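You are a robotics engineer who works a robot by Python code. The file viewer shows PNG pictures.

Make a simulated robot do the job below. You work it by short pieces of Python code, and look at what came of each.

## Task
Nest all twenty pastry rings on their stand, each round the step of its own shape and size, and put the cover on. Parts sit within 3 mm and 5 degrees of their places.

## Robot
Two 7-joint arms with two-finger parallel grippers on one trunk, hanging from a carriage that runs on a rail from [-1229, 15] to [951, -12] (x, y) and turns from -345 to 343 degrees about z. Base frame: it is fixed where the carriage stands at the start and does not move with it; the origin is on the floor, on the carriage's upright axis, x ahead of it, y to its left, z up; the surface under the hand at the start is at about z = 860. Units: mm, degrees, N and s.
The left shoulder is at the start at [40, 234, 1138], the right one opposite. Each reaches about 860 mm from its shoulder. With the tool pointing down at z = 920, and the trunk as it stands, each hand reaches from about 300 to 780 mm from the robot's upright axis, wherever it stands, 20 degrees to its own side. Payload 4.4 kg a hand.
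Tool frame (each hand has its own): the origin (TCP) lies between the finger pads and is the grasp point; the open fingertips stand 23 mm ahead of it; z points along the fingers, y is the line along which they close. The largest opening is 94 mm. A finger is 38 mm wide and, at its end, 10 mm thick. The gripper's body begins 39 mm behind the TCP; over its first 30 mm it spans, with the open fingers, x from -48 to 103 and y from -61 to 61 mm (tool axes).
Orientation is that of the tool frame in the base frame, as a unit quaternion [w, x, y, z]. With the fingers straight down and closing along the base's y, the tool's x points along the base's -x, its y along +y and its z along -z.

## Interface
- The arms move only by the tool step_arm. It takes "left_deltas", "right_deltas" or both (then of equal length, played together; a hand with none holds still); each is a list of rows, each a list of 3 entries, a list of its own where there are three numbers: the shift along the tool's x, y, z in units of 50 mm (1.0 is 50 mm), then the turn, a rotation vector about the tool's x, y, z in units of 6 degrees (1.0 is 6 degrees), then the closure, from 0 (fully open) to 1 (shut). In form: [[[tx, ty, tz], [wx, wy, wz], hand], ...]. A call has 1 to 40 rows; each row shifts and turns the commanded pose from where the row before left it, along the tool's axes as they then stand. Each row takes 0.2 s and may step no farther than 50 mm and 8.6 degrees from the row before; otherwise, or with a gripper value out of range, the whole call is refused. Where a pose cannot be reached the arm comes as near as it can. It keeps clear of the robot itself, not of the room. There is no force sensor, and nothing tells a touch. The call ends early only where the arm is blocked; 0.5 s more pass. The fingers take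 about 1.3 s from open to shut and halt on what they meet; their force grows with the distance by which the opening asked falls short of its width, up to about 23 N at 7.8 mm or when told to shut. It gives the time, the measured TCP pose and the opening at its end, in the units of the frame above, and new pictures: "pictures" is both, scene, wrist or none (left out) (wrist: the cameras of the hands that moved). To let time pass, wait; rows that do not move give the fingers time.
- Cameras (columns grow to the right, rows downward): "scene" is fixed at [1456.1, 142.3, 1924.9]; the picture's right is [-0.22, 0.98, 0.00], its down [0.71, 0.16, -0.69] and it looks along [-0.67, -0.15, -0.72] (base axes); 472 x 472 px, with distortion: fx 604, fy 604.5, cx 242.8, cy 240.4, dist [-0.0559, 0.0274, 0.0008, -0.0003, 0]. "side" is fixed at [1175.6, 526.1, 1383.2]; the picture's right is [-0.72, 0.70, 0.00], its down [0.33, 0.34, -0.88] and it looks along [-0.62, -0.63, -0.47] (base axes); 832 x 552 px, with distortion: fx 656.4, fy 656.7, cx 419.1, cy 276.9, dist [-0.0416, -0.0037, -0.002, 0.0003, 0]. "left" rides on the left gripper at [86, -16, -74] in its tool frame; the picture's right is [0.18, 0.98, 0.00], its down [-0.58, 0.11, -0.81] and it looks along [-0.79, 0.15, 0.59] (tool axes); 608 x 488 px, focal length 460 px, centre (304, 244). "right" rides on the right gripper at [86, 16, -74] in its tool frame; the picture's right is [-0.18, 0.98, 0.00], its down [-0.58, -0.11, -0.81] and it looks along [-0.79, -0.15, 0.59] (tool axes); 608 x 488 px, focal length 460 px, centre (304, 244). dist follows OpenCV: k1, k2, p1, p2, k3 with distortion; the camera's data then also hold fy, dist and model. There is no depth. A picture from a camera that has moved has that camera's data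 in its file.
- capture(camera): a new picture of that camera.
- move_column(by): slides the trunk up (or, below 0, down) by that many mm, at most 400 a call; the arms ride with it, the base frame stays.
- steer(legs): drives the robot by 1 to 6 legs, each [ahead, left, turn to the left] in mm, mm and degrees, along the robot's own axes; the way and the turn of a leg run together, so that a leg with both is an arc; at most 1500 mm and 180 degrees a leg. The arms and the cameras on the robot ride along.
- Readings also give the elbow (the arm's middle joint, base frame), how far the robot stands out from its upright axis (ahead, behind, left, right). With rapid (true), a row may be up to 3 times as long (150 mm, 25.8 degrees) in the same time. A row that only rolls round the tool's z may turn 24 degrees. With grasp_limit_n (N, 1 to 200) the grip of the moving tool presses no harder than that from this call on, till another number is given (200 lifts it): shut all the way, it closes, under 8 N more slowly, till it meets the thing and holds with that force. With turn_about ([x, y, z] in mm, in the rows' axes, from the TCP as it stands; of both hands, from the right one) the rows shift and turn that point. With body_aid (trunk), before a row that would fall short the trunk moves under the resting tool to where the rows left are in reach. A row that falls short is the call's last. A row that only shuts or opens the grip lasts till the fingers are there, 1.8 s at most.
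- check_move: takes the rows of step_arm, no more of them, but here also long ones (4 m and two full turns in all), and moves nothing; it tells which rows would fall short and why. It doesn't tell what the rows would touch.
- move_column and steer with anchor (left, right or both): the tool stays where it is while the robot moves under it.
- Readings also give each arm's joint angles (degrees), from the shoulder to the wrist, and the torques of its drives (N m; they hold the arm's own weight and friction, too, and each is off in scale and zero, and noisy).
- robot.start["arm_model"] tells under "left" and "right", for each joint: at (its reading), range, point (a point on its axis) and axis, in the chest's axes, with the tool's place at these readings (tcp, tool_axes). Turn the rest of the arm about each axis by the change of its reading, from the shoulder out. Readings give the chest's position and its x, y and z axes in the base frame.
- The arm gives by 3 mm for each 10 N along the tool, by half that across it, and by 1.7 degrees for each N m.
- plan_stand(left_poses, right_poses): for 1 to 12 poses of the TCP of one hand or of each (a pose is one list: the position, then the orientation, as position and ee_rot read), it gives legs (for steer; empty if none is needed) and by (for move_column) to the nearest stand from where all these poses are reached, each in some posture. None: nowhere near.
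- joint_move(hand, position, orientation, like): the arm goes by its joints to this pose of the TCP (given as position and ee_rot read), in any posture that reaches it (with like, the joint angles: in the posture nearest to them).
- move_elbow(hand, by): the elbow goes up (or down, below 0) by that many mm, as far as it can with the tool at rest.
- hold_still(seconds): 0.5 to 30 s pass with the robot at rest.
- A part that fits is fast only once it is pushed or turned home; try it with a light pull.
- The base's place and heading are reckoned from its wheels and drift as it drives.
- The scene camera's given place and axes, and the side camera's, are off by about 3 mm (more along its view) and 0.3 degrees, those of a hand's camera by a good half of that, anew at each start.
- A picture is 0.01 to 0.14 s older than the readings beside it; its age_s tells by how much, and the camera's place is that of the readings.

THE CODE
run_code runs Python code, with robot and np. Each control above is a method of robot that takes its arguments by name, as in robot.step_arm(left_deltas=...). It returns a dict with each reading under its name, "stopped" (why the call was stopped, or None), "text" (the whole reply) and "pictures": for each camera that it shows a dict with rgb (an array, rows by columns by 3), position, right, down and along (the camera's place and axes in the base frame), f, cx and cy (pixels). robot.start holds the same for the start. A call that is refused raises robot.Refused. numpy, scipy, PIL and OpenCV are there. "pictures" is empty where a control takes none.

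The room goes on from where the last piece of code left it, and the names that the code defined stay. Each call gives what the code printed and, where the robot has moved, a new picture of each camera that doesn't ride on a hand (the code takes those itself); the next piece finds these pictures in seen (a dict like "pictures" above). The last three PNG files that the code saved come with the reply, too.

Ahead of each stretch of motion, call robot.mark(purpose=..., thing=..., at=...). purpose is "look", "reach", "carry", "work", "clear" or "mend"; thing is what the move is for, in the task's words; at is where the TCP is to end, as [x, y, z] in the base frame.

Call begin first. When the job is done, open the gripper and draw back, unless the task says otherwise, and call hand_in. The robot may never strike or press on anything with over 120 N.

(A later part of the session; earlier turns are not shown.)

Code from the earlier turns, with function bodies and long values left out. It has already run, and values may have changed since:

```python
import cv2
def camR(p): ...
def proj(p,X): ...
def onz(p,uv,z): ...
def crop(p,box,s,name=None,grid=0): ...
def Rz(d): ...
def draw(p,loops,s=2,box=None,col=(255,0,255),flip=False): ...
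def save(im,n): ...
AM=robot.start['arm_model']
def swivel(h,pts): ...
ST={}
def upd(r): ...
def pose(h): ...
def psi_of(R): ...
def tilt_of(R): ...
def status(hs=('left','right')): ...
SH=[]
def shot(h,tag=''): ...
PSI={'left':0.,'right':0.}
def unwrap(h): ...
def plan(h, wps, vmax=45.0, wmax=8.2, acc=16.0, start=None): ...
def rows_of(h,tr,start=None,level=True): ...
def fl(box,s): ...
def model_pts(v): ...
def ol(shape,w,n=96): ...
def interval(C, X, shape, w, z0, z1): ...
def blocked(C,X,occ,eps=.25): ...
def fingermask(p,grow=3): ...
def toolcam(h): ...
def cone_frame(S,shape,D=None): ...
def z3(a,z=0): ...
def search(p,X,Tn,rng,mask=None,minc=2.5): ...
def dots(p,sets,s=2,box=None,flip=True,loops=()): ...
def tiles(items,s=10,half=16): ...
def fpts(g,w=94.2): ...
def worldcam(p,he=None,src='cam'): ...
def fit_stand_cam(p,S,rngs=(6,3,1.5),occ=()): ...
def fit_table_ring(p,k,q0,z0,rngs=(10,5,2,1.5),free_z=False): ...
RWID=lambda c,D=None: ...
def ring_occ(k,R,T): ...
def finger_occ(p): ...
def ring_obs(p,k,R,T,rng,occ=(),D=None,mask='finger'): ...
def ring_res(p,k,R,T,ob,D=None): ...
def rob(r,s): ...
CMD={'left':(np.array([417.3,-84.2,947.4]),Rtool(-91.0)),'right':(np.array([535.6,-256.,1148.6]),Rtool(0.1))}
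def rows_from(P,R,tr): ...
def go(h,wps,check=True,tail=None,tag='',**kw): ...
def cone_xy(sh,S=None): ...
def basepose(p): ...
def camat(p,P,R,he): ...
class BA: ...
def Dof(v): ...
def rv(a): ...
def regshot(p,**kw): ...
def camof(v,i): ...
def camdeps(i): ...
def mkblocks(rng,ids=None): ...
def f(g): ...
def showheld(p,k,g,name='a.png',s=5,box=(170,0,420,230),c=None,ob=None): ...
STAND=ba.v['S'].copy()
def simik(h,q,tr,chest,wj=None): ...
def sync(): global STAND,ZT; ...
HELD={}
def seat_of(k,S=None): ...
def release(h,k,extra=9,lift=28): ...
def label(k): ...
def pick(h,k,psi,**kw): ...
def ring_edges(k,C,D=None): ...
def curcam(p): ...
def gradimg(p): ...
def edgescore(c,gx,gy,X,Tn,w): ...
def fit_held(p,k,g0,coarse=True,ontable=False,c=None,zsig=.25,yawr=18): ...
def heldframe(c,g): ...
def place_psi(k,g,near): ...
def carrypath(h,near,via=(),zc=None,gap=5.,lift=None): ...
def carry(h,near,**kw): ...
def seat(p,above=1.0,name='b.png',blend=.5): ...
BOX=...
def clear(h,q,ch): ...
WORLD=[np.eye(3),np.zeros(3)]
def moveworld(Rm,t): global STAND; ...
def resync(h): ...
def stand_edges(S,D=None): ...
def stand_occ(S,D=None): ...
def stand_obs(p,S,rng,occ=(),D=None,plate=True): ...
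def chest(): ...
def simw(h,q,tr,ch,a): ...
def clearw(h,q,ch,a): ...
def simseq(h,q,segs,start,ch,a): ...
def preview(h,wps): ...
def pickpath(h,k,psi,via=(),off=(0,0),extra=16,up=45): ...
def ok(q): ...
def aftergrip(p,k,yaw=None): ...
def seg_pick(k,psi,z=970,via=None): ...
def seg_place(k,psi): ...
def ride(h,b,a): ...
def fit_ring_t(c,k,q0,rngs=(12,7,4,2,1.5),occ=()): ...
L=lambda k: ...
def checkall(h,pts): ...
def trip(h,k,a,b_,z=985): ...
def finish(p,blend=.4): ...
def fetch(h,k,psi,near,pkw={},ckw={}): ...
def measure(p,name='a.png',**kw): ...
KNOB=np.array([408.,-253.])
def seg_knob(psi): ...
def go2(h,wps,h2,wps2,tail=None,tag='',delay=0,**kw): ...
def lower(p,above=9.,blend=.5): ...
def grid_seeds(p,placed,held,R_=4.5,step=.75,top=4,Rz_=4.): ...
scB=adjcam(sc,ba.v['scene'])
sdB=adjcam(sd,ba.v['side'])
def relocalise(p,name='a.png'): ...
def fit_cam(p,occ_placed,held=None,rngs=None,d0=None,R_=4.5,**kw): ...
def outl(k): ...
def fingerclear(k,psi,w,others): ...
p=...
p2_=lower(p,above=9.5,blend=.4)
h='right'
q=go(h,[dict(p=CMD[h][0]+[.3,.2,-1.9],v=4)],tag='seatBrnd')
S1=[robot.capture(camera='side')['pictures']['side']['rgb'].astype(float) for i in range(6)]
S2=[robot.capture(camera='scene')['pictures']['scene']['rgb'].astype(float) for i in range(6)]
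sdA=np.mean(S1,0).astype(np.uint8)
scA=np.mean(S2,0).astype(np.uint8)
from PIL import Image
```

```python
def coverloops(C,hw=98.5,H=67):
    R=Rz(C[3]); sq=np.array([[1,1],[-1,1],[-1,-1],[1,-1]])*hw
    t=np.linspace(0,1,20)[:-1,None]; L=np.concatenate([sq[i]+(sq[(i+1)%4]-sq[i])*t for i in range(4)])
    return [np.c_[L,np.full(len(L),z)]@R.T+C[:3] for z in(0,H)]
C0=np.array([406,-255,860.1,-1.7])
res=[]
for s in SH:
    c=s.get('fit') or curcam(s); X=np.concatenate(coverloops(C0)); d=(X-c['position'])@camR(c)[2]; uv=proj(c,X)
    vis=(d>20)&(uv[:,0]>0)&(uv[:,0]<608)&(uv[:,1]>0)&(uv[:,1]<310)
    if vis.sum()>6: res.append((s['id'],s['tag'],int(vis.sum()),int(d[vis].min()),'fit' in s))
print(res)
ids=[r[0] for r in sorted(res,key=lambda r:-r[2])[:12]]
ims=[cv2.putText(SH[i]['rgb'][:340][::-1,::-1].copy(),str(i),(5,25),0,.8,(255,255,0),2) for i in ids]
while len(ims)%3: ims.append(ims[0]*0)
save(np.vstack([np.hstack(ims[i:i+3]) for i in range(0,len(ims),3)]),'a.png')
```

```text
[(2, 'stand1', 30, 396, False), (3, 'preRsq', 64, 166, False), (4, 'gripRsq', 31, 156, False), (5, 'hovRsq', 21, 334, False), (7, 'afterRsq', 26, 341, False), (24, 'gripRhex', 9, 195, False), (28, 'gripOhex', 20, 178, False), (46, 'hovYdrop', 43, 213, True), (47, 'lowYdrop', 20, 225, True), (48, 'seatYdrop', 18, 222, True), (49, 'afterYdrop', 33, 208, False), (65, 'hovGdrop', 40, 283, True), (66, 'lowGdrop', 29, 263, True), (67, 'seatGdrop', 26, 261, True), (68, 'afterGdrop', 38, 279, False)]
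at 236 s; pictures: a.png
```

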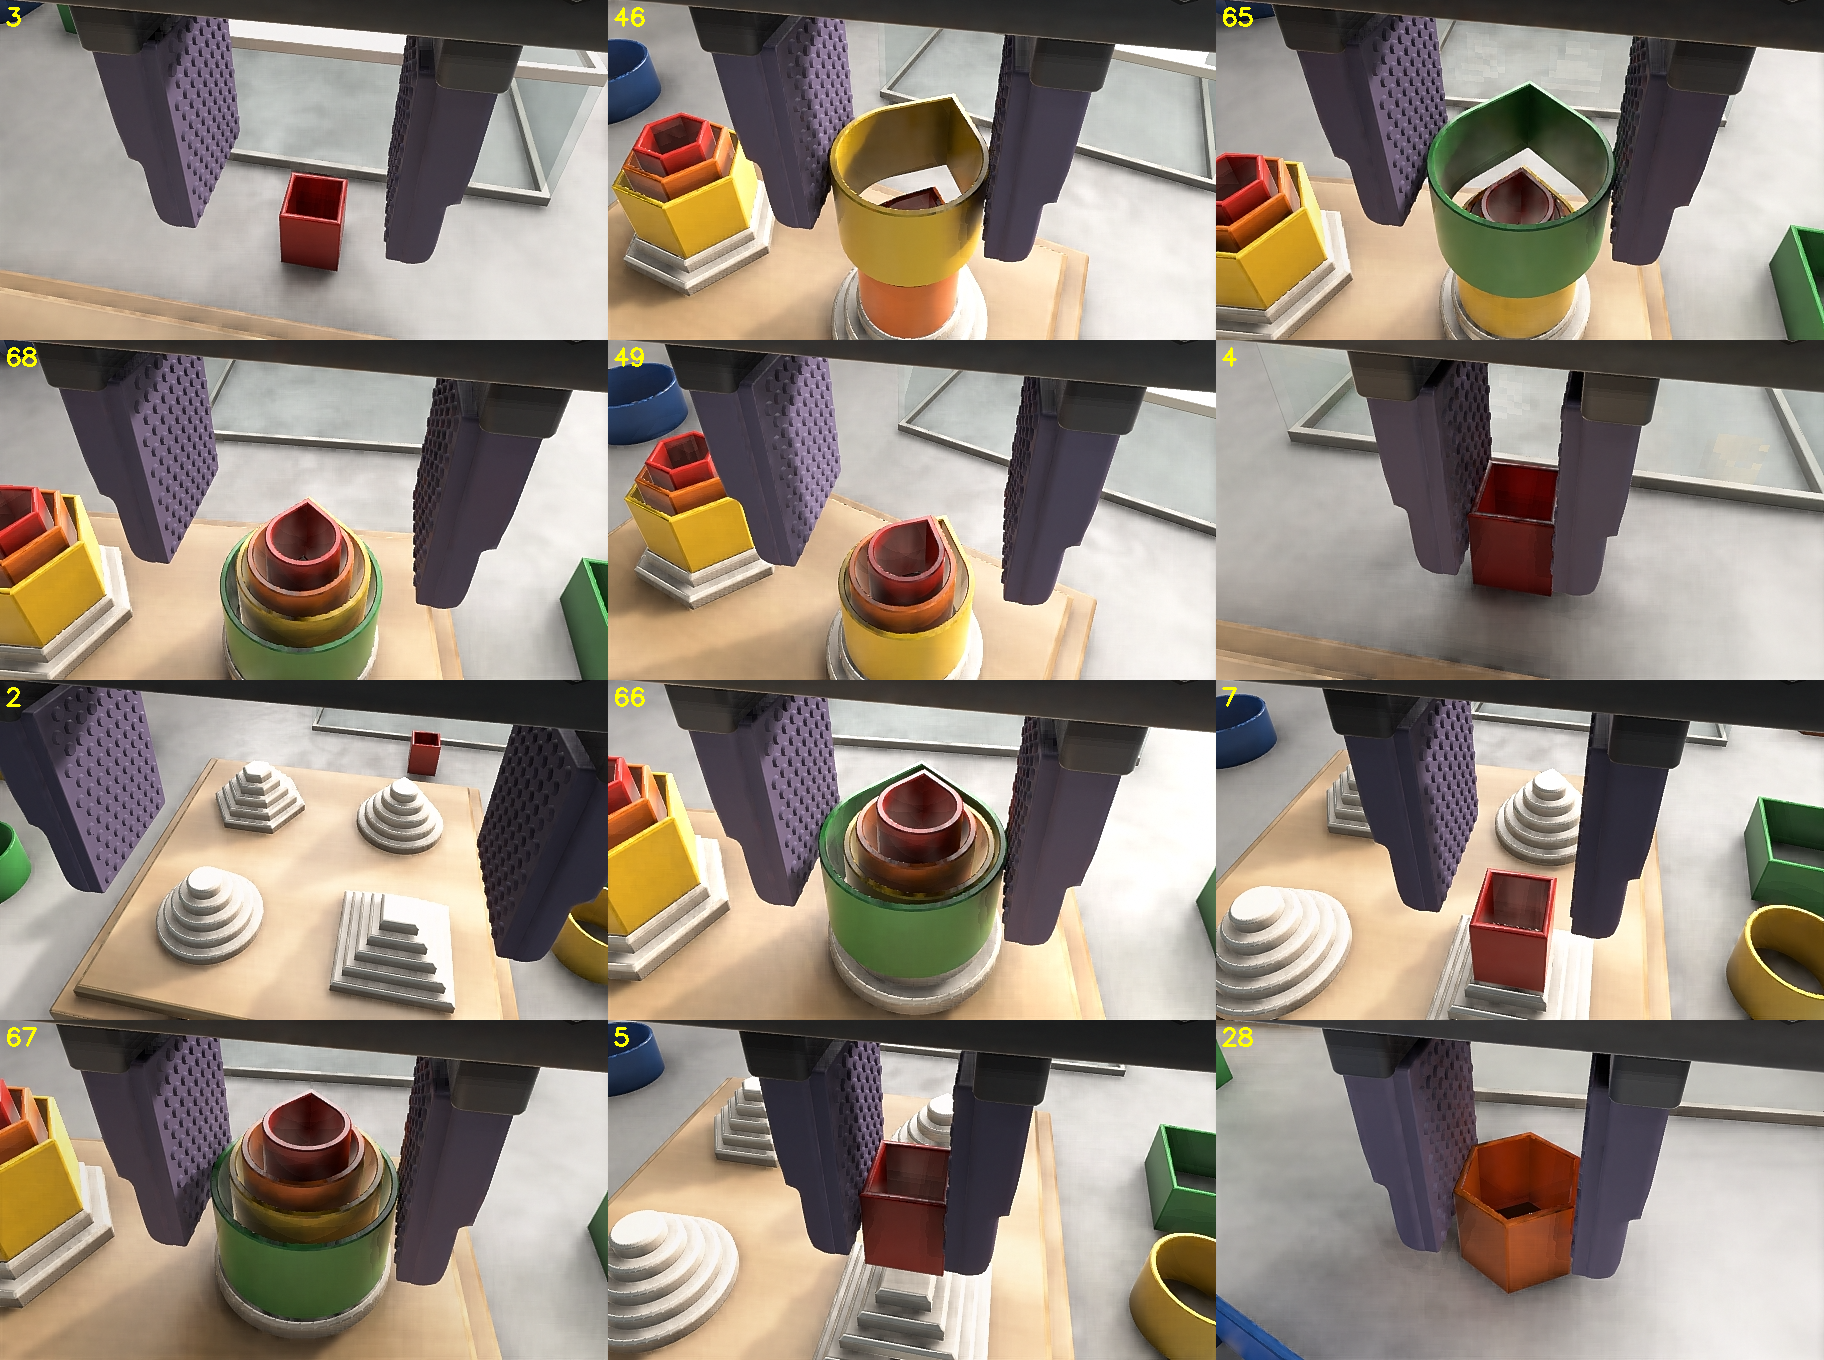

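```python
a=crop(SH[3],(0,120,260,320),5)[::-1,::-1]; save(a.copy(),'a.png')
b=crop(SH[4],(380,180,608,340),5)[::-1,::-1]; save(b.copy(),'b.png')
print([ (i,SH[i].get('placed') and len(SH[i]['placed'])) for i in (2,3,4,5,7,28,46,47,49,65,66,68)])
print(scB.keys())
```

```text
[(2, None), (3, None), (4, None), (5, None), (7, 1), (28, 5), (46, 8), (47, 8), (49, 9), (65, 11), (66, 11), (68, 12)]
dict_keys(['position', 'right', 'down', 'along', 'f', 'cx', 'cy', 'fy', 'dist', 'model', 'age_s', 'rgb'])
at 236 s; pictures: a.png, b.png
```

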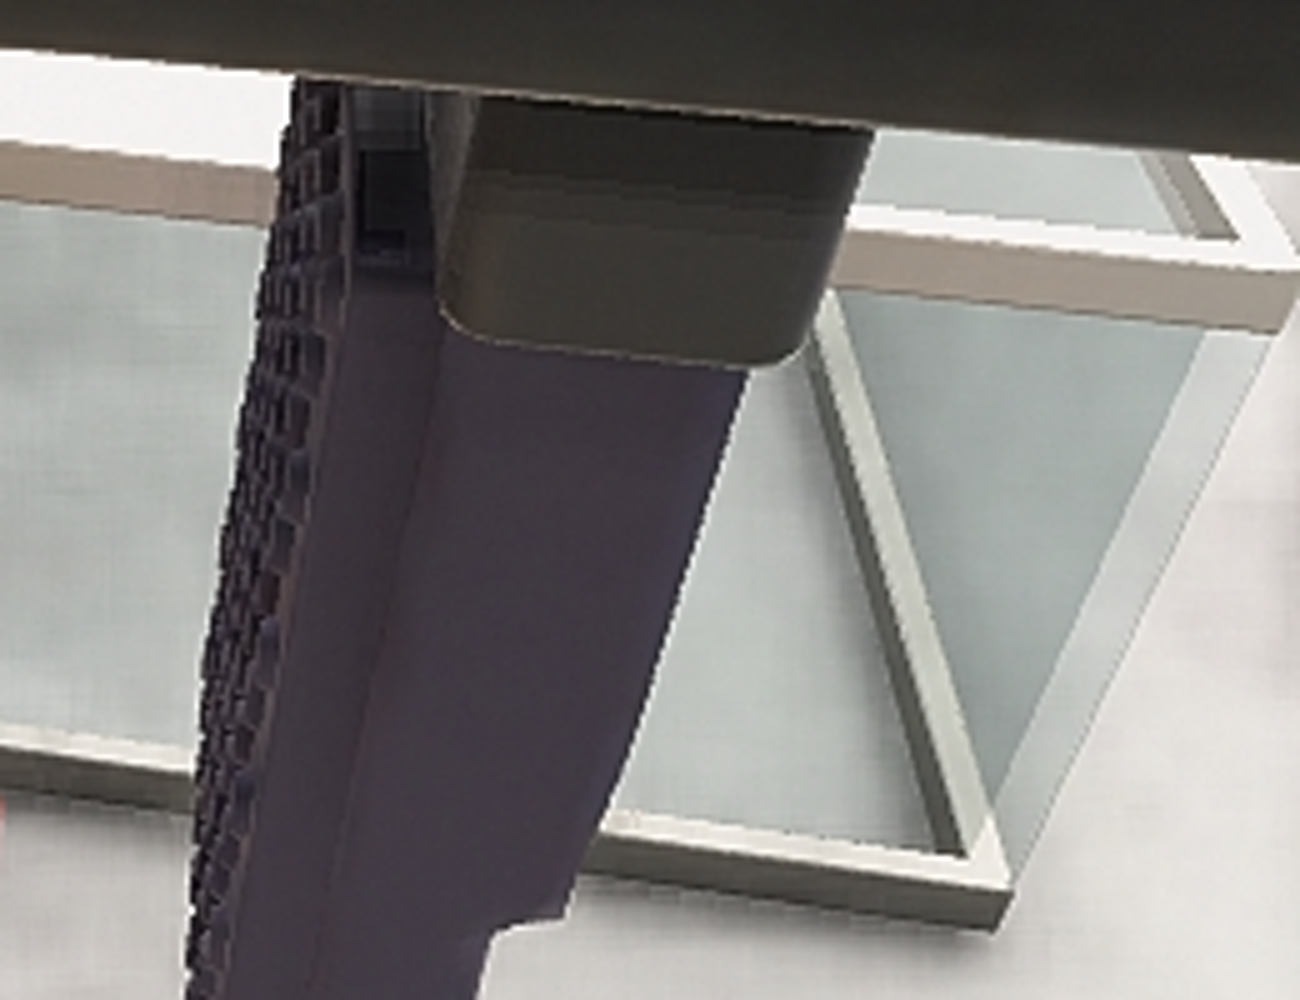

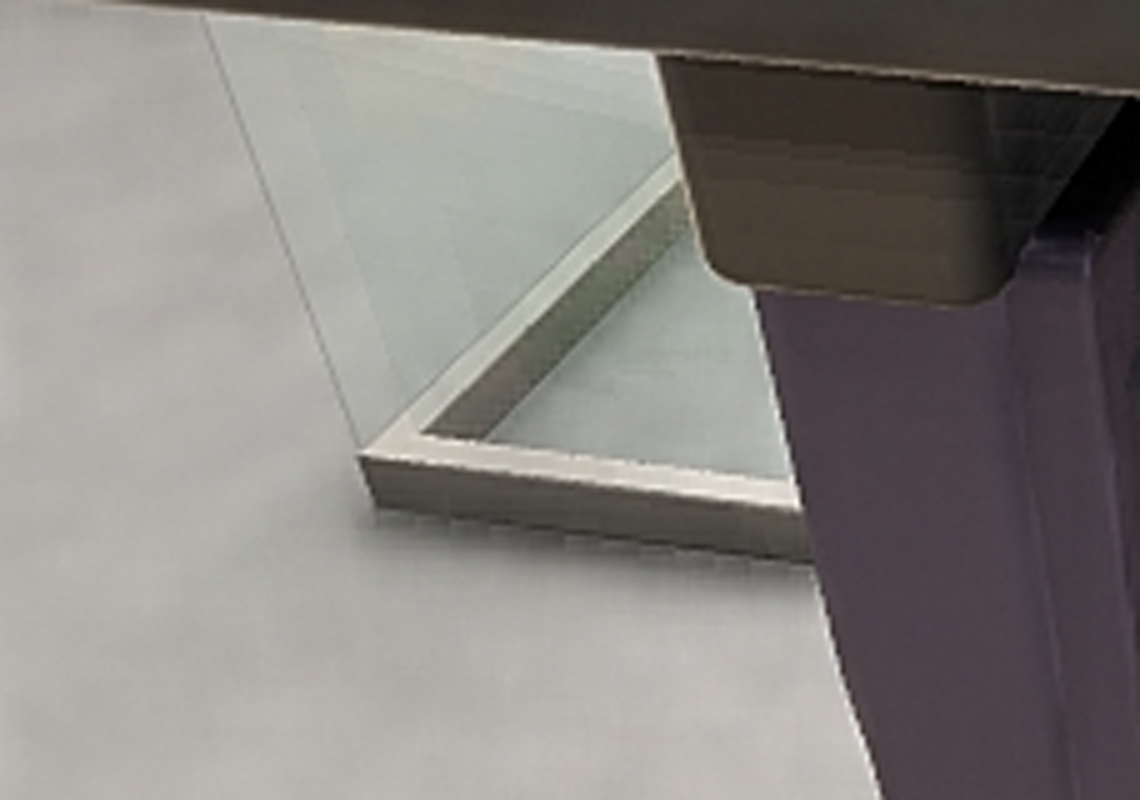

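```python
import io,contextlib
from scipy.optimize import least_squares
CC={}
for i in (2,3,4,5,7,46,47,49,65,66,68):
    s=SH[i]; pl=s.get('placed') or []
    held=None
    if 'g' in s and s['tag'][:3] in('hov','low'): held=(s['tag'][3:],s['g'])
    if i==5: held=('Rsq',s.get('g',np.array([0,0,38,0,0,0.])))
    try:
        c,tg,pm=fit_cam(s,pl,held,R_=5,sig=[3,3,.8,.1,.1,.3]); CC[i]=c
    except Exception as e: print(i,'fail',e)
def uvA(u,v): return [(1300-u)/5-.5,120+(1000-v)/5-.5]
def uvB(u,v): return [380+(1140-u)/5-.5,180+(800-v)/5-.5]
for c,uv in((CC[3],uvA(993,933)),(curcam(SH[3]),uvA(993,933)),(CC[4],uvB(377,507)),(curcam(SH[4]),uvB(377,507))): print(onz(c,uv,860.1))
```

```text
cam fit d [-1.11 -0.06 -0.62  0.07  0.01  0.09] sd [0.15 0.08 0.13] n 1254 med 0.17 inl 0.86 | alts [(1076, 4.06, [-0.0, 0.0, 0.0]), (1061, 4.06, [-0.0, 0.0, 0.0]), (1061, 3.89, [-0.0, 0.0, 0.0]), (1077, 3.88, [0.0, 0.0, 0.0])]
cam fit d [ 0.01  0.77  0.27 -0.02 -0.    0.02] sd [3.   0.42 0.77] n 78 med 0.31 inl 0.88 | alts [(69, 3.96, [0.0, 0.0, 0.0]), (69, 3.94, [0.0, 0.0, 0.0]), (69, 3.94, [0.0, 0.0, 0.0]), (69, 3.94, [-0.0, 0.0, 0.0])]
cam fit d [ 0.01  0.82  0.28 -0.01 -0.    0.02] sd [3.   0.37 0.75] n 37 med 0.34 inl 0.89 | alts [(33, 3.72, [-0.0, 0.0, 0.0]), (33, 3.71, [0.0, 0.0, 0.0]), (33, 3.69, [0.0, 0.0, -0.0]), (33, 3.67, [0.0, 0.0, 0.0])]
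cam fit d [-0.87  0.02 -0.04 -0.01 -0.01  0.01] sd [0.08 0.08 0.09] n 629 med 0.19 inl 0.86 | alts [(540, 4.02, [0.0, 0.0, 0.0]), (540, 3.79, [-0.0, -0.0, -0.0]), (540, 3.4, [-0.0, 0.0, 0.0]), (540, 3.39, [-0.0, 0.0, 0.0])]
cam fit d [-0.46  0.55  0.23  0.01  0.04  0.03] sd [0.1 0.1 0.1] n 669 med 0.17 inl 0.87 | alts [(584, 4.2, [0.0, 0.0, -0.0]), (584, 3.99, [0.0, 0.0, -0.0]), (584, 3.88, [0.0, 0.0, -0.0]), (585, 3.72, [0.0, 0.0, 0.0])]
cam fit d [-0.53  1.09 -0.94  0.01  0.    0.05] sd [0.14 0.19 0.16] n 174 med 0.18 inl 0.91 | alts [(159, 3.87, [0.0, -0.0, -0.0]), (159, 3.57, [0.0, 0.0, 0.0]), (112, 3.4, [-1.0, 2.6, 2.6]), (159, 3.39, [0.0, 0.0, -0.0])]
cam fit d [-0.64  0.23  0.62  0.01 -0.06  0.1 ] sd [0.09 0.11 0.14] n 183 med 0.20 inl 0.91 | alts [(167, 3.77, [0.0, 0.0, 0.0]), (87, 3.59, [-0.2, 1.2, -3.4]), (69, 3.56, [0.6, 5.2, 2.0]), (118, 3.54, [0.2, 1.7, 1.1])]
cam fit d [-0.14 -0.03 -0.65  0.02 -0.    0.09] sd [0.16 0.2  0.17] n 169 med 0.19 inl 0.83 | alts [(141, 3.88, [0.0, 0.0, 0.0]), (113, 3.72, [-1.0, 2.4, 2.5]), (118, 3.64, [-0.3, 1.4, 1.4]), (115, 3.58, [-1.0, 2.4, 2.5])]
cam fit d [-0.02  0.04 -0.36  0.02 -0.02 -0.03] sd [0.17 0.24 0.2 ] n 103 med 0.20 inl 0.91 | alts [(94, 4.34, [-0.0, 0.0, -0.0]), (94, 4.04, [-0.0, 0.0, -0.0]), (94, 3.97, [0.0, 0.0, 0.0]), (83, 3.77, [-0.6, 1.4, 2.0])]
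cam fit d [-1.32  0.53 -0.86  0.01 -0.01  0.04] sd [0.11 0.11 0.14] n 130 med 0.16 inl 0.94 | alts [(122, 4.17, [0.0, 0.0, 0.0]), (82, 3.92, [0.6, 3.9, 1.4]), (63, 3.71, [-0.3, 3.5, 2.3]), (73, 3.67, [-0.1, -1.5, -0.6])]
cam fit d [-0.07  1.04 -0.27  0.02 -0.01 -0.03] sd [0.18 0.29 0.19] n 109 med 0.17 inl 0.87 | alts [(95, 4.16, [0.0, 0.0, 0.0]), (95, 3.91, [-0.0, 0.0, 0.0]), (95, 3.91, [-0.0, 0.0, 0.0]), (86, 3.76, [-0.6, 1.6, 1.7])]
[ 319.02 -148.48  860.1 ]
[ 319.12 -148.93  860.1 ]
[ 516.27 -155.44  860.1 ]
[ 515.95 -155.94  860.1 ]
at 236 s; pictures: none, as the robot has not moved
```

```python
CD=dict(hw=98.7,t=3.2,hb=4.,H=67.,ht=4.,t2=3.2)
def cover_edges(Cc,D,n=60,top=True,m=5):
    # Cc: camera position in cover frame; returns X,T,vis,kind,side
    out=[]; s=np.linspace(-1,1,n)*(D['hw']-m)
    for si in range(4):
        R=Rz(90*si); c=R.T@Cc
        L=[(D['hw'],0,c[0]>D['hw']+3,0),(D['hw'],D['hb'],True,1),(D['hw']-D['t'],D['hb'],True,2),(D['hw']-D['t'],0,c[0]<D['hw']-D['t']-3,3)]
        if top: L+=[(D['hw'],D['H']-D['ht'],c[0]>D['hw']+3,4),(D['hw'],D['H'],True,5),(D['hw']-D['t2'],D['H'],True,6),(D['hw']-D['t2'],D['H']-D['ht'],c[0]<D['hw']-6,7)]
        for r,z,v,k in L: out.append((np.c_[np.full(n,r),s,np.full(n,z)]@R.T,np.tile(R@[0,1.,0],(n,1)),np.full(n,v),np.full(n,k),np.full(n,si)))
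    return [np.concatenate([o[i] for o in out]) for i in range(5)]
C1=np.array([414.2,-250.6,860.1,-2.0])
def cw(C,c,D,**k):
    R=Rz(C[3]); E=cover_edges(R.T@(c['position']-C[:3]),D,**k); return E[0]@R.T+C[:3],E[1]@R.T,E[2],E[3],E[4]
ims=[]
for i in (3,4,46,49,68,7):
    c=CC[i]; X,T,v,k,sd_=cw(C1,c,CD); v=v&(((X-c['position'])@camR(c)[2])>20)
    ims.append(dots(c,[(proj(c,X[v]),(255,0,0))],1.5,(0,130,608,340)))
save(np.vstack([np.hstack(ims[i:i+2]) for i in(0,2,4)]),'a.png')
def fixcam(c0,img):
    c=dict(c0); c['position']=np.array(c0['position'])+WORLD[1]; c['rgb']=img; return c
sdC,scC=fixcam(sdB,sdA),fixcam(scB,scA)
save(draw(sdC,coverloops(C1,98.7,67),7,(335,175,515,295)),'b.png')
save(draw(scC,coverloops(C1,98.7,67),9,(120,155,240,255)),'c.png')
```

```text
at 236 s; pictures: a.png, b.png, c.png
```

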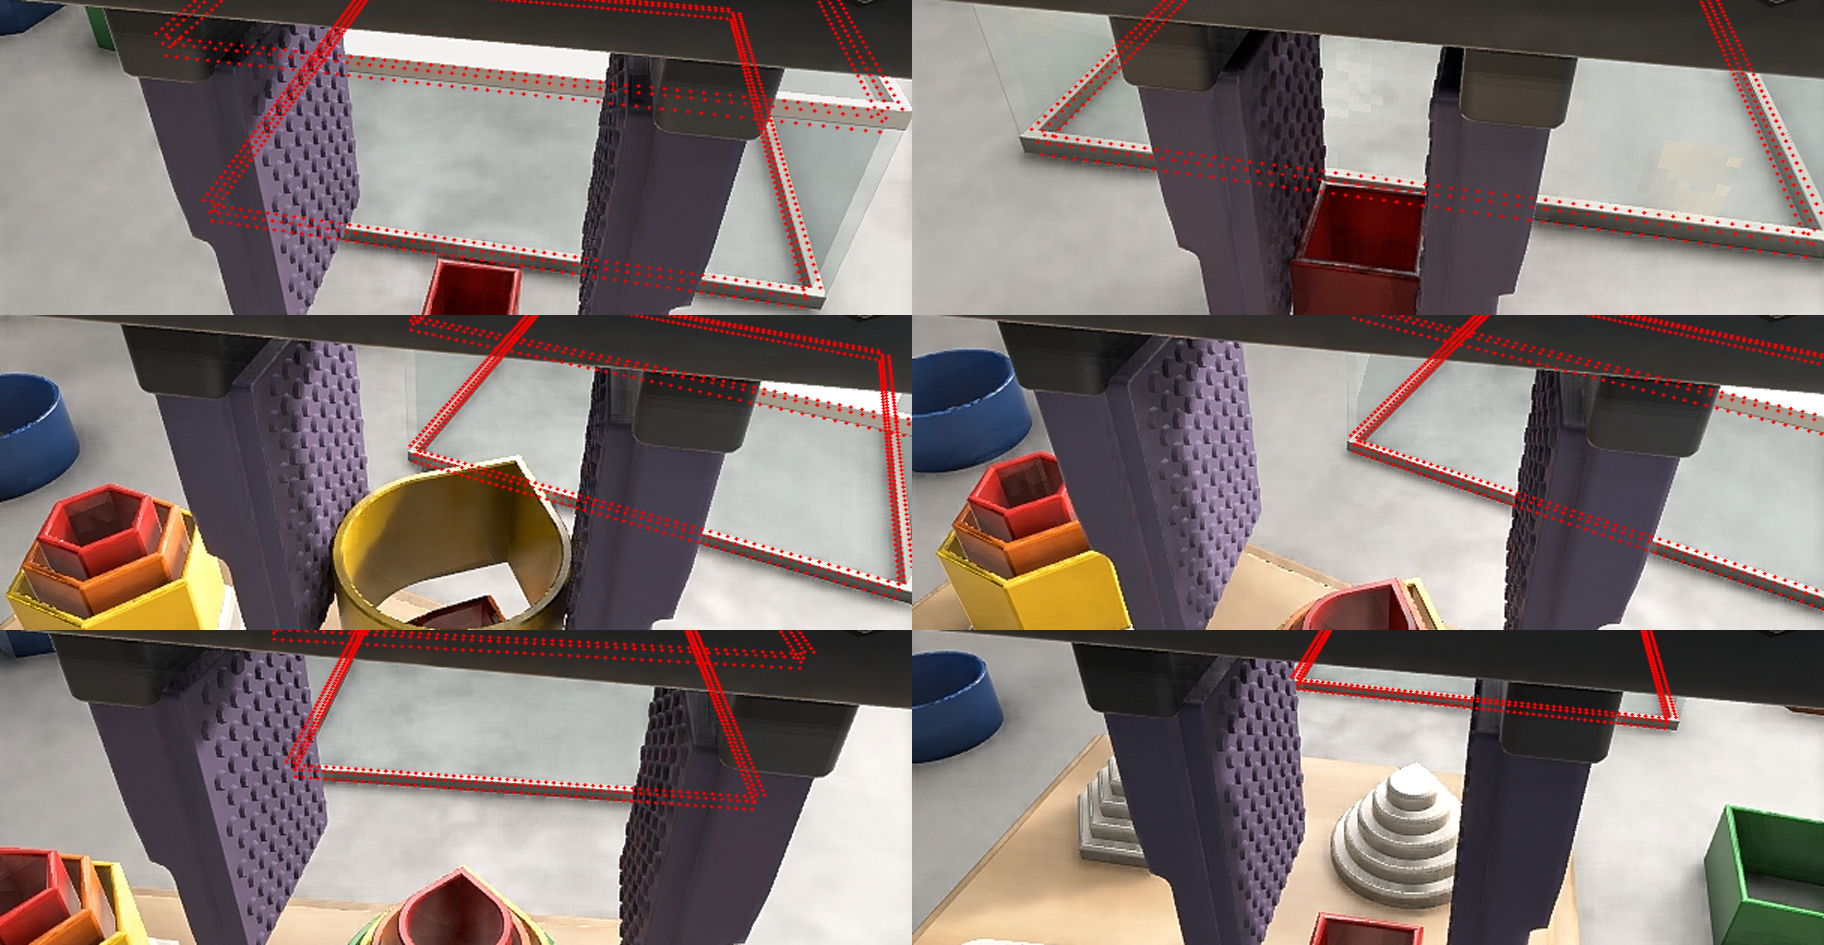

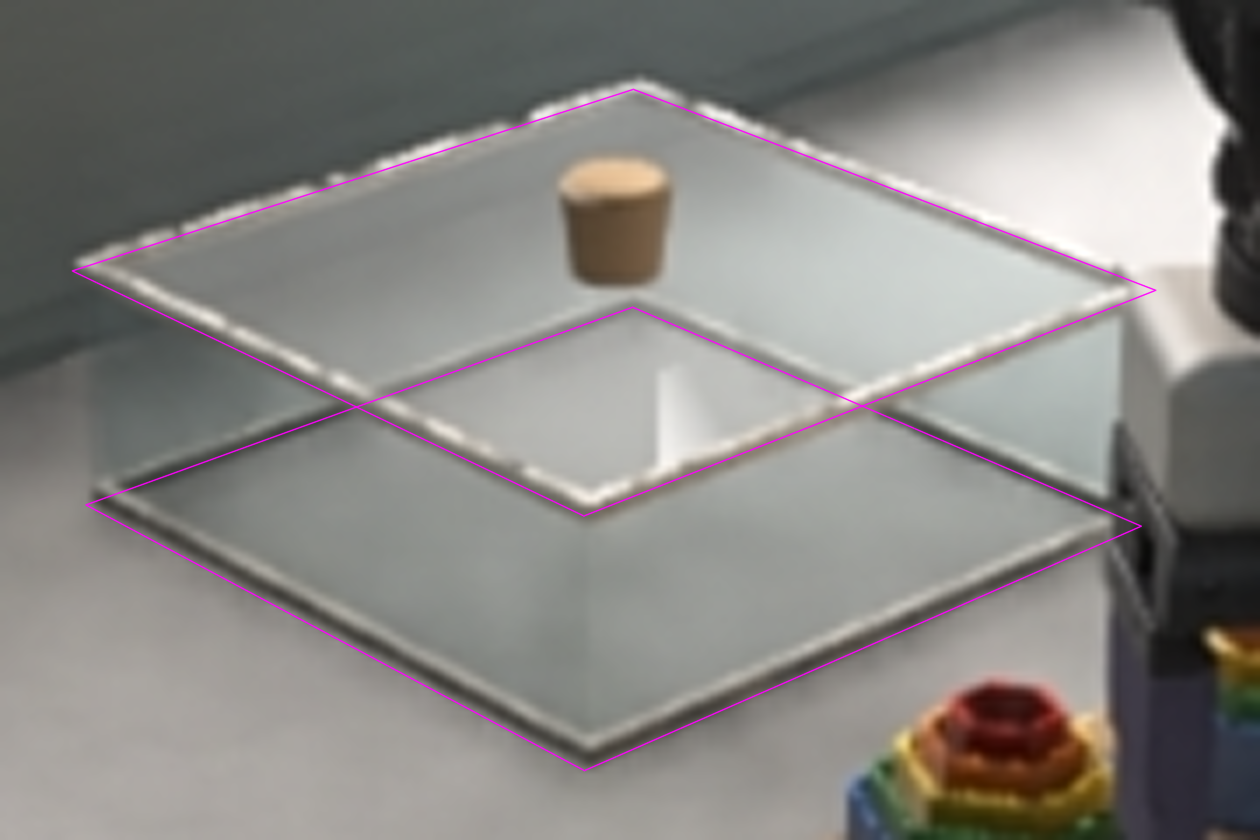

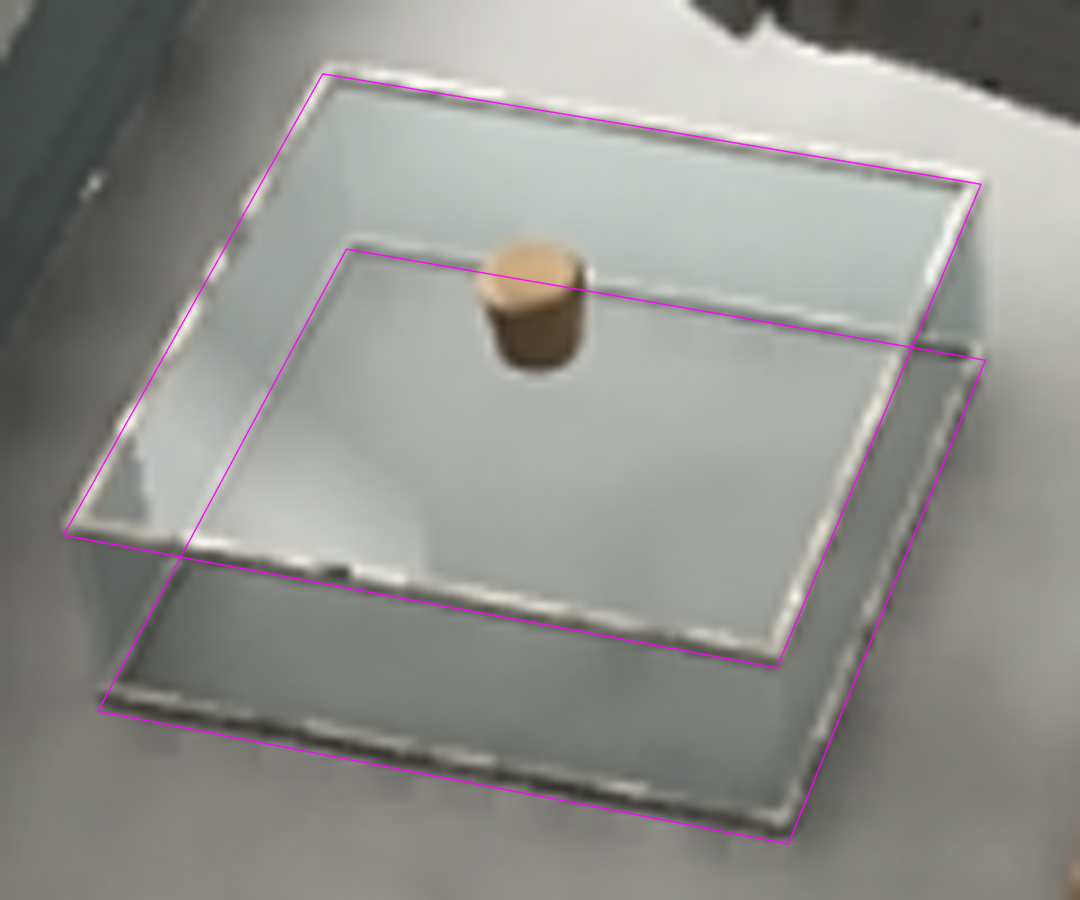

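```python
CD=dict(hw=98.7,t=3.2,hb=4.,H=69.,ht=3.5,t2=3.2)
use=(3,4,46,47,49,65,66,68,7,2)
def cobs(c,C,D,rng,mask,sel=None):
    X,T,v,k,sd_=cw(C,c,D,n=90); v=v.copy()
    if sel is not None: v&=sel(X,k,sd_)
    idx=np.where(v)[0]; ok_,tg,n=search(c,X[idx],T[idx],rng,mask,minc=2.); return idx[ok_],tg[ok_],n[ok_]
def colmask(c):
    hsv=cv2.cvtColor(c['rgb'],cv2.COLOR_RGB2HSV); m=((hsv[...,1]>70)&(hsv[...,2]>25)).astype(np.uint8); m=cv2.morphologyEx(m,cv2.MORPH_OPEN,np.ones((3,3)))
    return cv2.dilate(m,np.ones((7,7)))|(fingermask(c)>0).astype(np.uint8)
MK={i:colmask(CC[i]) for i in use}
keys=['hw','t','hb','H','ht','t2']
def adj(c,d):
    o=dict(c); o['position']=c['position']+d; return o
x=np.r_[C1[[0,1,3]],[CD[k] for k in keys],np.zeros(3*len(use))]
def un(x): return np.r_[x[0],x[1],860.1,x[2]],dict(zip(keys,x[3:9])),x[9:].reshape(-1,3)
for rng in (3,2,1.5,1.2):
    C,D,dd=un(x); OB={i:cobs(adj(CC[i],dd[j]),C,D,rng,MK[i]) for j,i in enumerate(use)}
    def f(x):
        C,D,dd=un(x); r=[]
        for j,i in enumerate(use):
            c=adj(CC[i],dd[j]); X=cw(C,c,D,n=90)[0][OB[i][0]]; r.append(rob(((proj(c,X)-OB[i][1])*OB[i][2]).sum(1),.5)*.6); r.append(dd[j]/([1.5,.5,.6] if i in(3,4) else .3))
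        return np.concatenate(r)
    s=least_squares(f,x); x=s.x; C,D,dd=un(x); print(C,{k:round(v,2) for k,v in D.items()},np.median(np.abs(s.fun)))
print(dd, np.sqrt(np.diag(np.linalg.inv(s.jac.T@s.jac)))[:9])
COV=C.copy(); CD=D
ims=[]
for i in (3,4,46,68):
    c=adj(CC[i],dd[use.index(i)]); X=cw(C,c,D,n=90)[0][OB[i][0]]
    ims.append(dots(c,[(OB[i][1],(255,0,0)),(proj(c,X),(0,0,255))],2.5,(0,150,608,325)))
save(np.vstack(ims),'a.png')
def circ(cx,cy,z,r): t=np.linspace(0,2*np.pi,40); return np.c_[cx+r*np.cos(t),cy+r*np.sin(t),np.full(40,z)]
zt=860.1+CD['H']
L=[circ(COV[0],COV[1],zt,10),circ(COV[0],COV[1],zt+25,12.5)]
save(np.hstack([draw(sdC,L,22,(405,190,441,224)),draw(scC,L,22,(162,172,198,206))]),'b.png')
```

```text
[ 414.67 -247.4   860.1    -1.98] {'hw': np.float64(96.1), 't': np.float64(0.13), 'hb': np.float64(5.23), 'H': np.float64(69.22), 'ht': np.float64(4.76), 't2': np.float64(0.23)} 0.07471527109691964
[ 414.76 -247.34  860.1    -1.98] {'hw': np.float64(96.01), 't': np.float64(-0.02), 'hb': np.float64(5.26), 'H': np.float64(69.04), 'ht': np.float64(5.3), 't2': np.float64(-0.08)} 0.06339348353098126
[ 414.74 -247.33  860.1    -1.98] {'hw': np.float64(96.01), 't': np.float64(-0.02), 'hb': np.float64(5.26), 'H': np.float64(69.02), 'ht': np.float64(5.3), 't2': np.float64(-0.08)} 0.06156764577683997
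[ 414.74 -247.32  860.1    -1.98] {'hw': np.float64(96.0), 't': np.float64(-0.02), 'hb': np.float64(5.26), 'H': np.float64(69.02), 'ht': np.float64(5.3), 't2': np.float64(-0.08)} 0.061545550498107185
[[-0.4  -0.15 -0.84]
 [ 0.76  0.94  0.23]
 [-0.1  -0.14  0.08]
 [-0.02 -0.03  0.03]
 [-0.13 -0.06  0.07]
 [-0.05 -0.02  0.  ]
 [-0.   -0.    0.  ]
 [ 0.17  0.01  0.06]
 [ 0.1  -0.01 -0.03]
 [ 0.03 -0.04  0.07]] [0.17 0.27 0.04 0.14 0.07 0.07 0.15 0.14 0.23]
at 236 s; pictures: a.png, b.png
```

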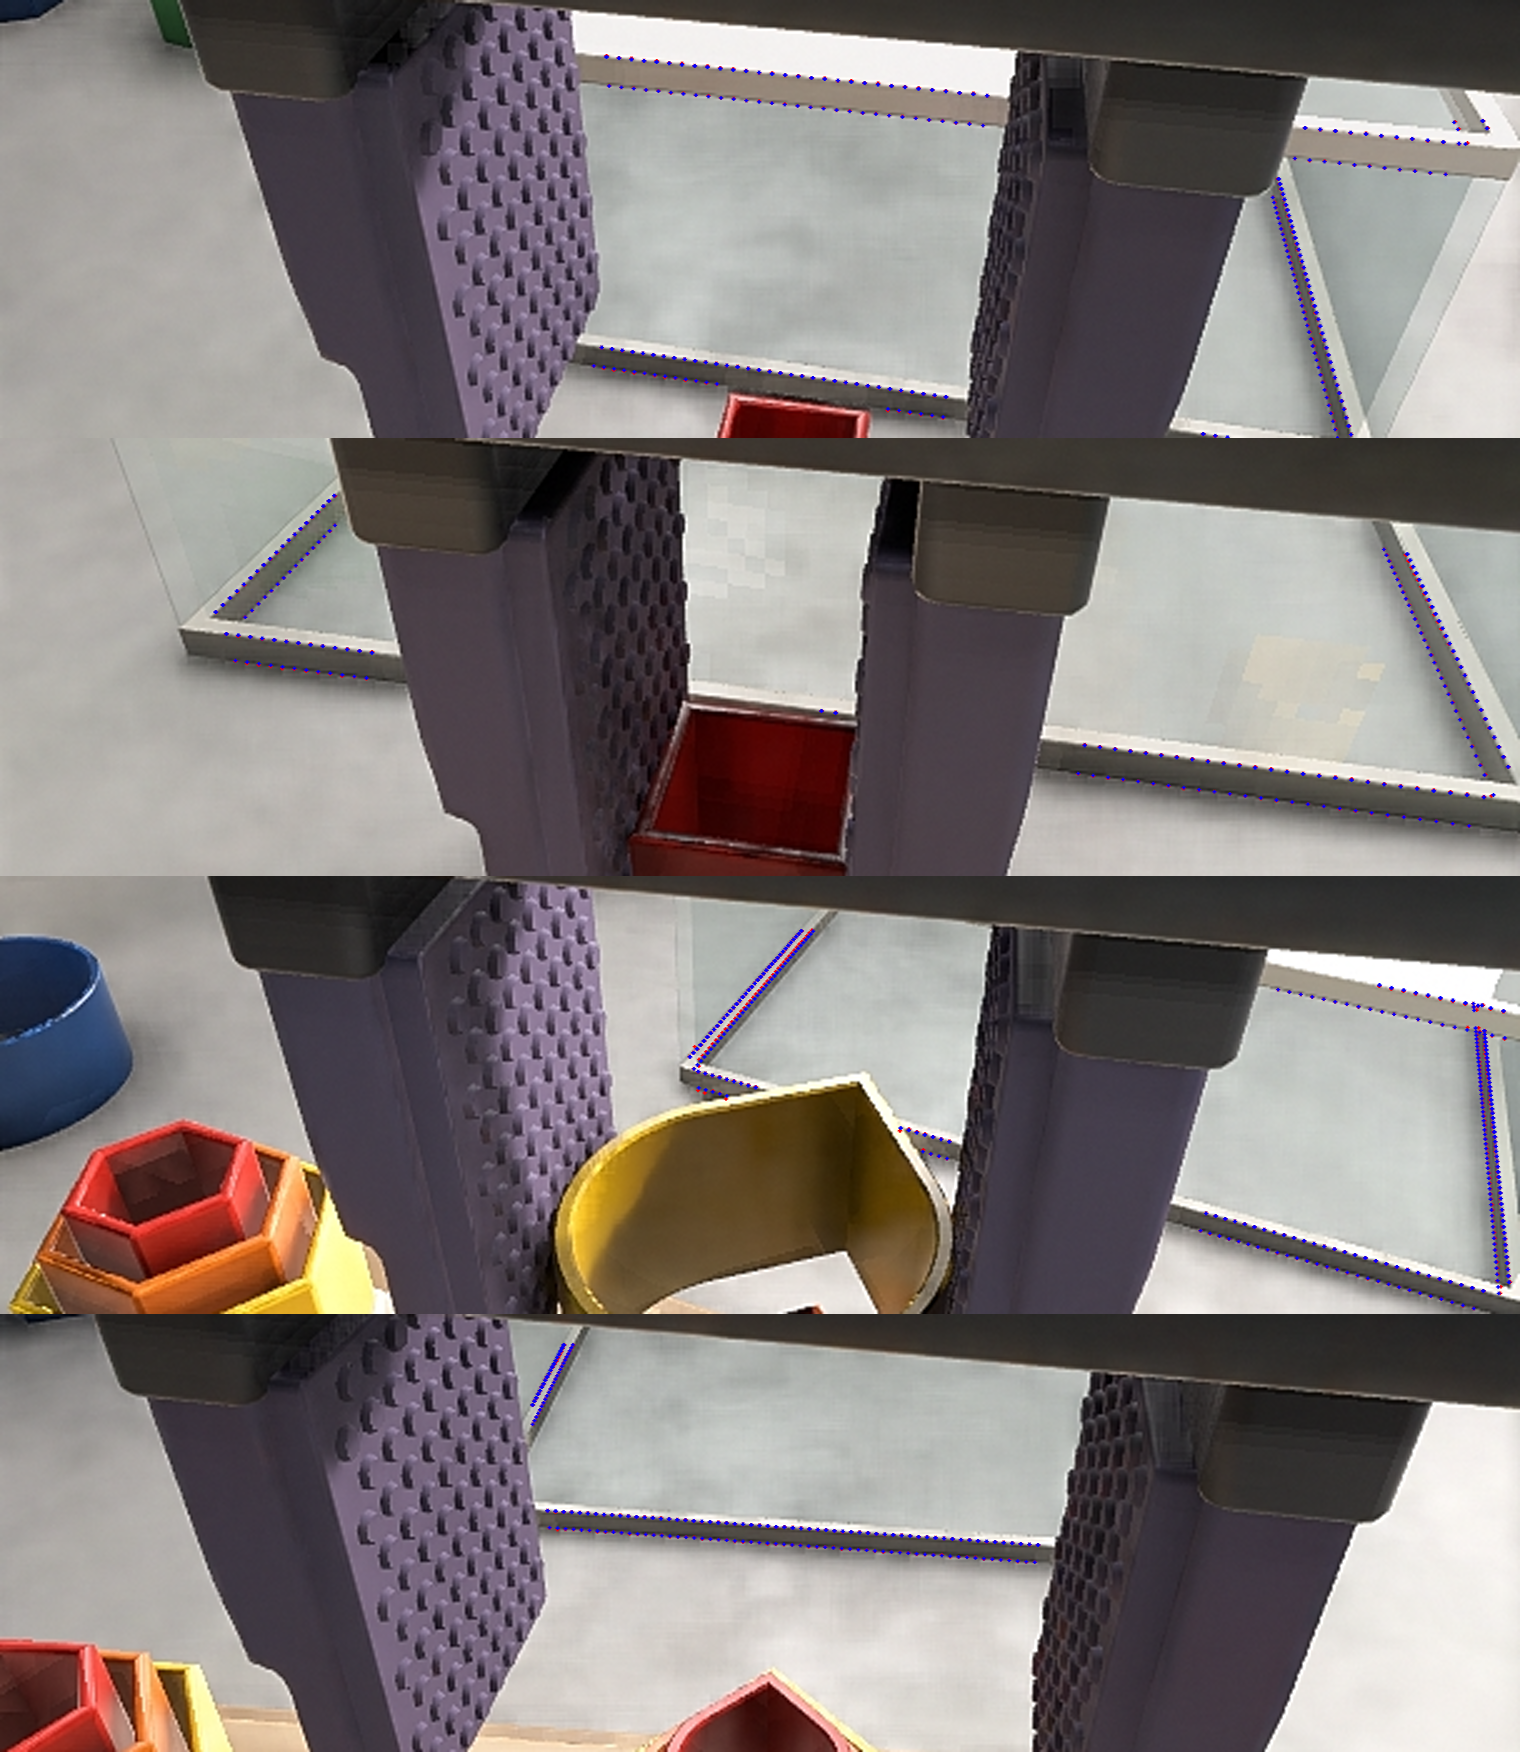

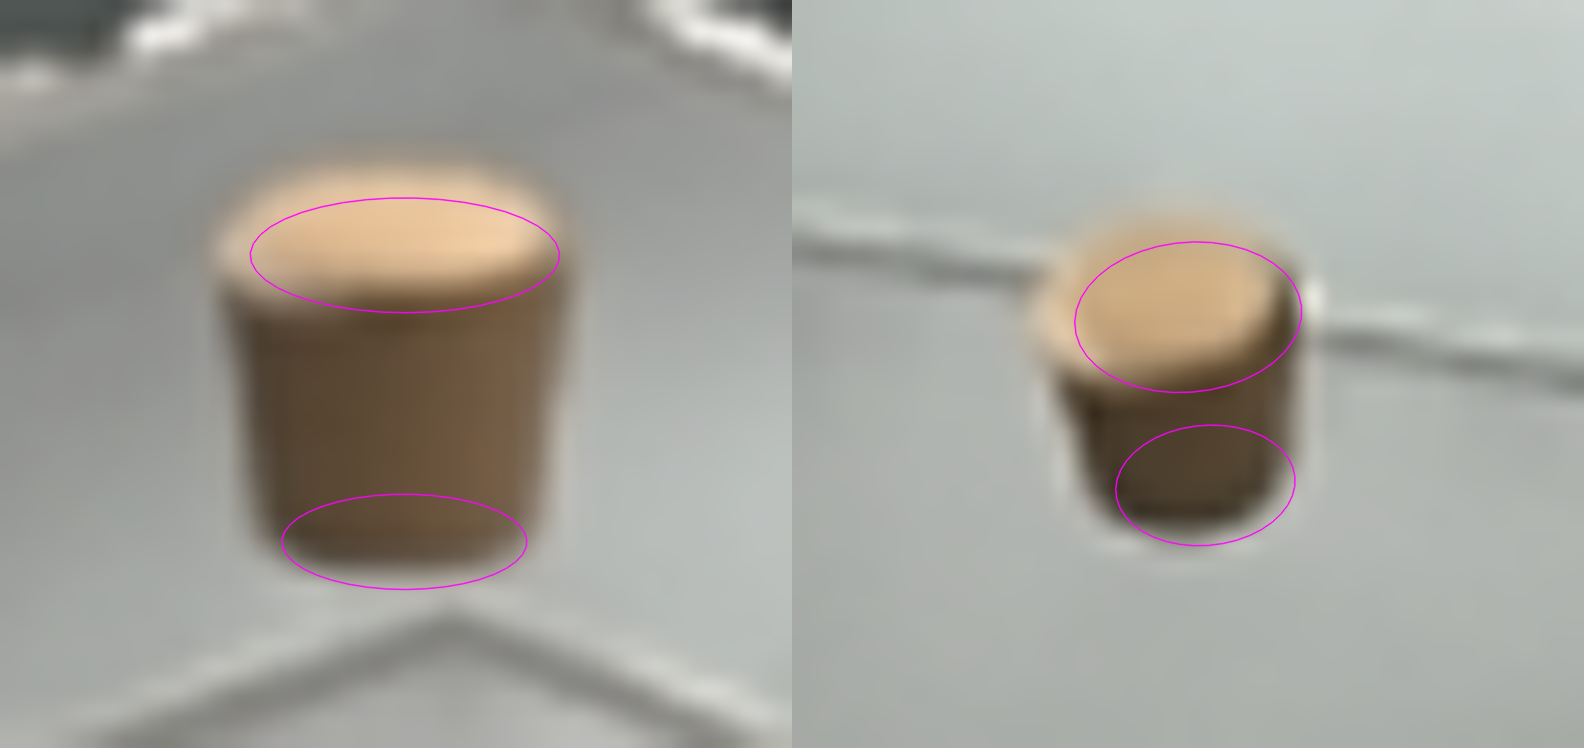

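```python
c3=adj(CC[3],dd[0]); c4=adj(CC[4],dd[1])
Rm_=Rz(-1.98)
for c,uvs in((c3,[uvA(1014,891),uvA(966,856)]),(c4,[uvB(360,456),uvB(422,432)])): print((onz(c,uvs,865.36)-COV[:3])@Rm_)
CD=dict(hw=99.3,t=3.3,hb=5.26,H=69.0,ht=5.26,t2=3.3); COV=np.r_[COV[:3]+Rm_@[0,-3.3,0],-1.98]; print(COV)
print(ST['robot x, y, heading'],chest(),ST['right_joint angles'],ST['left_joint angles'],AM['right']['range'],AM['left']['range'])
ch,a=chest(); bx=ST['robot x, y, heading'][0]
def opt(h,db,th,psi,dz=0):
    # base moves by db, turns th; hand rides along
    b0=np.array([bx,ST['robot x, y, heading'][1],0]); b1=b0+[db,0,0]; Rr=Rz(th)
    ch1=b1+Rr@(ch-b0)+[0,0,dz]; P0=b1+Rr@(CMD[h][0]-b0)+[0,0,dz]; s0=PSI[h]+th
    K=COV[:2]; segs=[('reach',[dict(p=[*(P0[:2]*.7+K*.3),1010],r=30),dict(p=[*K,1010],psi=psi,r=25),dict(p=[*K,956])]),('carry',[dict(p=[*K,1045],r=20),dict(p=[*STAND[:2],1045],r=20),dict(p=[*STAND[:2],970])])]
    print(h,db,th,psi,dz); return simseq(h,ST[h+'_joint angles'],segs,(P0,s0),ch1,a+th)
for db,th,psi,dz in[(0,0,43,0),(0,0,43,55),(-100,0,43,0),(-150,0,43,0),(-200,0,43,0),(-250,0,43,0),(-150,0,43,55),(-200,0,43,55),(-150,15,43,0),(-200,15,43,0)]: opt('right',db,th,psi,dz)
for db,th,psi,dz in[(0,0,-92,0),(0,-13,-92,0),(0,-20,-92,0),(0,-20,-47,0)]: opt('left',db,th,psi,dz)
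```

```text
[[-99.25  95.92   5.26]
 [-96.04  92.52   5.26]]
[[98.89 96.29  5.26]
 [96.   92.36  5.26]]
[ 414.62 -250.62  860.1    -1.98]
[84.8, -1.2, 0.0] (array([  89.9,   -0.7, 1382.8]), np.float64(-0.028647887369217372)) [63.2, 4.1, -98.0, 81.7, 64.4, -77.2, 30.5] [69.0, 58.3, -106.1, 118.3, 63.0, -66.6, -12.8] [[-66.0, 170.0], [-23.0, 147.0], [-147.0, 147.0], [2.0, 144.0], [-164.0, 164.0], [-115.0, 115.0], [-172.0, 172.0]] [[-66.0, 170.0], [-23.0, 147.0], [-147.0, 147.0], [2.0, 144.0], [-164.0, 164.0], [-115.0, 115.0], [-172.0, 172.0]]
right 0 0 43 0
  reach    n=14 margin j4:15 clear glass -19 elbow [ 324. -532. 1258.] sw 10 ikerr 0.0
  carry    n=16 margin j4:11 clear glass -25 elbow [ 457. -289. 1206.] sw -9 ikerr 0.0
right 0 0 43 55
  reach    n=14 margin j4:22 clear glass -5 elbow [ 330. -516. 1289.] sw 13 ikerr 0.0
  carry    n=16 margin j4:17 clear glass -15 elbow [ 442. -280. 1233.] sw -10 ikerr 0.0
right -100 0 43 0
  reach    n=13 margin j2:29 clear mullion -37 elbow [ 261. -503. 1258.] sw 8 ikerr 0.0
  carry    n=16 margin j4:28 clear mullion -44 elbow [ 369. -264. 1224.] sw -7 ikerr 0.0
right -150 0 43 0
  reach    n=13 margin j2:29 clear mullion -26 elbow [ 231. -484. 1255.] sw 6 ikerr 0.0
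  carry    n=16 margin j2:28 clear mullion -34 elbow [ 323. -240. 1230.] sw -6 ikerr 0.0
right -200 0 43 0
  reach    n=14 margin j2:29 clear mullion -3 elbow [ 202. -459. 1252.] sw 5 ikerr 0.0
  carry    n=16 margin j2:23 clear mullion -11 elbow [ 274. -202. 1236.] sw -6 ikerr 0.0
right -250 0 43 0
  reach    n=14 margin j2:29 clear mullion 25 elbow [ 173. -428. 1248.] sw 4 ikerr 0.0
  carry    n=16 margin j2:6 clear mullion 17 elbow [ 200.  -90. 1249.] sw 170 ikerr 0.4
right -150 0 43 55
  reach    n=13 margin j2:29 clear mullion -11 elbow [ 234. -466. 1285.] sw 8 ikerr 0.0
  carry    n=16 margin j2:25 clear mullion -22 elbow [ 310. -219. 1258.] sw -6 ikerr 0.0
right -200 0 43 55
  reach    n=13 margin j2:29 clear mullion 13 elbow [ 204. -440. 1281.] sw 7 ikerr 0.0
  carry    n=16 margin j2:17 clear mullion 2 elbow [ 257. -168. 1265.] sw -7 ikerr 0.0
right -150 15 43 0
  reach    n=16 margin j4:27 clear mullion -23 elbow [ 275. -492. 1289.] sw 16 ikerr 0.0
  carry    n=16 margin j4:27 clear mullion -33 elbow [ 383. -264. 1239.] sw -1 ikerr 0.0
right -200 15 43 0
  reach    n=16 margin j2:29 clear mullion -17 elbow [ 243. -474. 1284.] sw 14 ikerr 0.0
  carry    n=16 margin j4:36 clear mullion -26 elbow [ 336. -243. 1243.] sw -1 ikerr 0.0
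left 0 0 -92 0
  reach    n=18 margin j2:1 clear sill 111 elbow [ 412.   66. 1200.] sw -15 ikerr 0.0
  carry    n=16 margin j2:1 clear sill 117 elbow [ 453.  341. 1223.] sw -4 ikerr 0.0
left 0 -13 -92 0
  reach    n=16 margin j2:14 clear sill 111 elbow [ 470.   61. 1199.] sw -13 ikerr 0.0
  carry    n=16 margin j2:15 clear sill 117 elbow [ 505.  339. 1234.] sw -0 ikerr 0.0
left 0 -20 -92 0
  reach    n=15 margin j2:21 clear sill 111 elbow [ 500.   54. 1200.] sw -11 ikerr 0.0
  carry    n=16 margin j4:18 clear sill 117 elbow [ 531.  333. 1241.] sw 2 ikerr 0.0
left 0 -20 -47 0
  reach    n=15 margin j2:22 clear sill 111 elbow [ 488.   62. 1177.] sw -19 ikerr 0.0
  carry    n=16 margin j4:17 clear sill 117 elbow [ 515.  343. 1217.] sw -4 ikerr 0.0
at 236 s; pictures: none, as the robot has not moved
```

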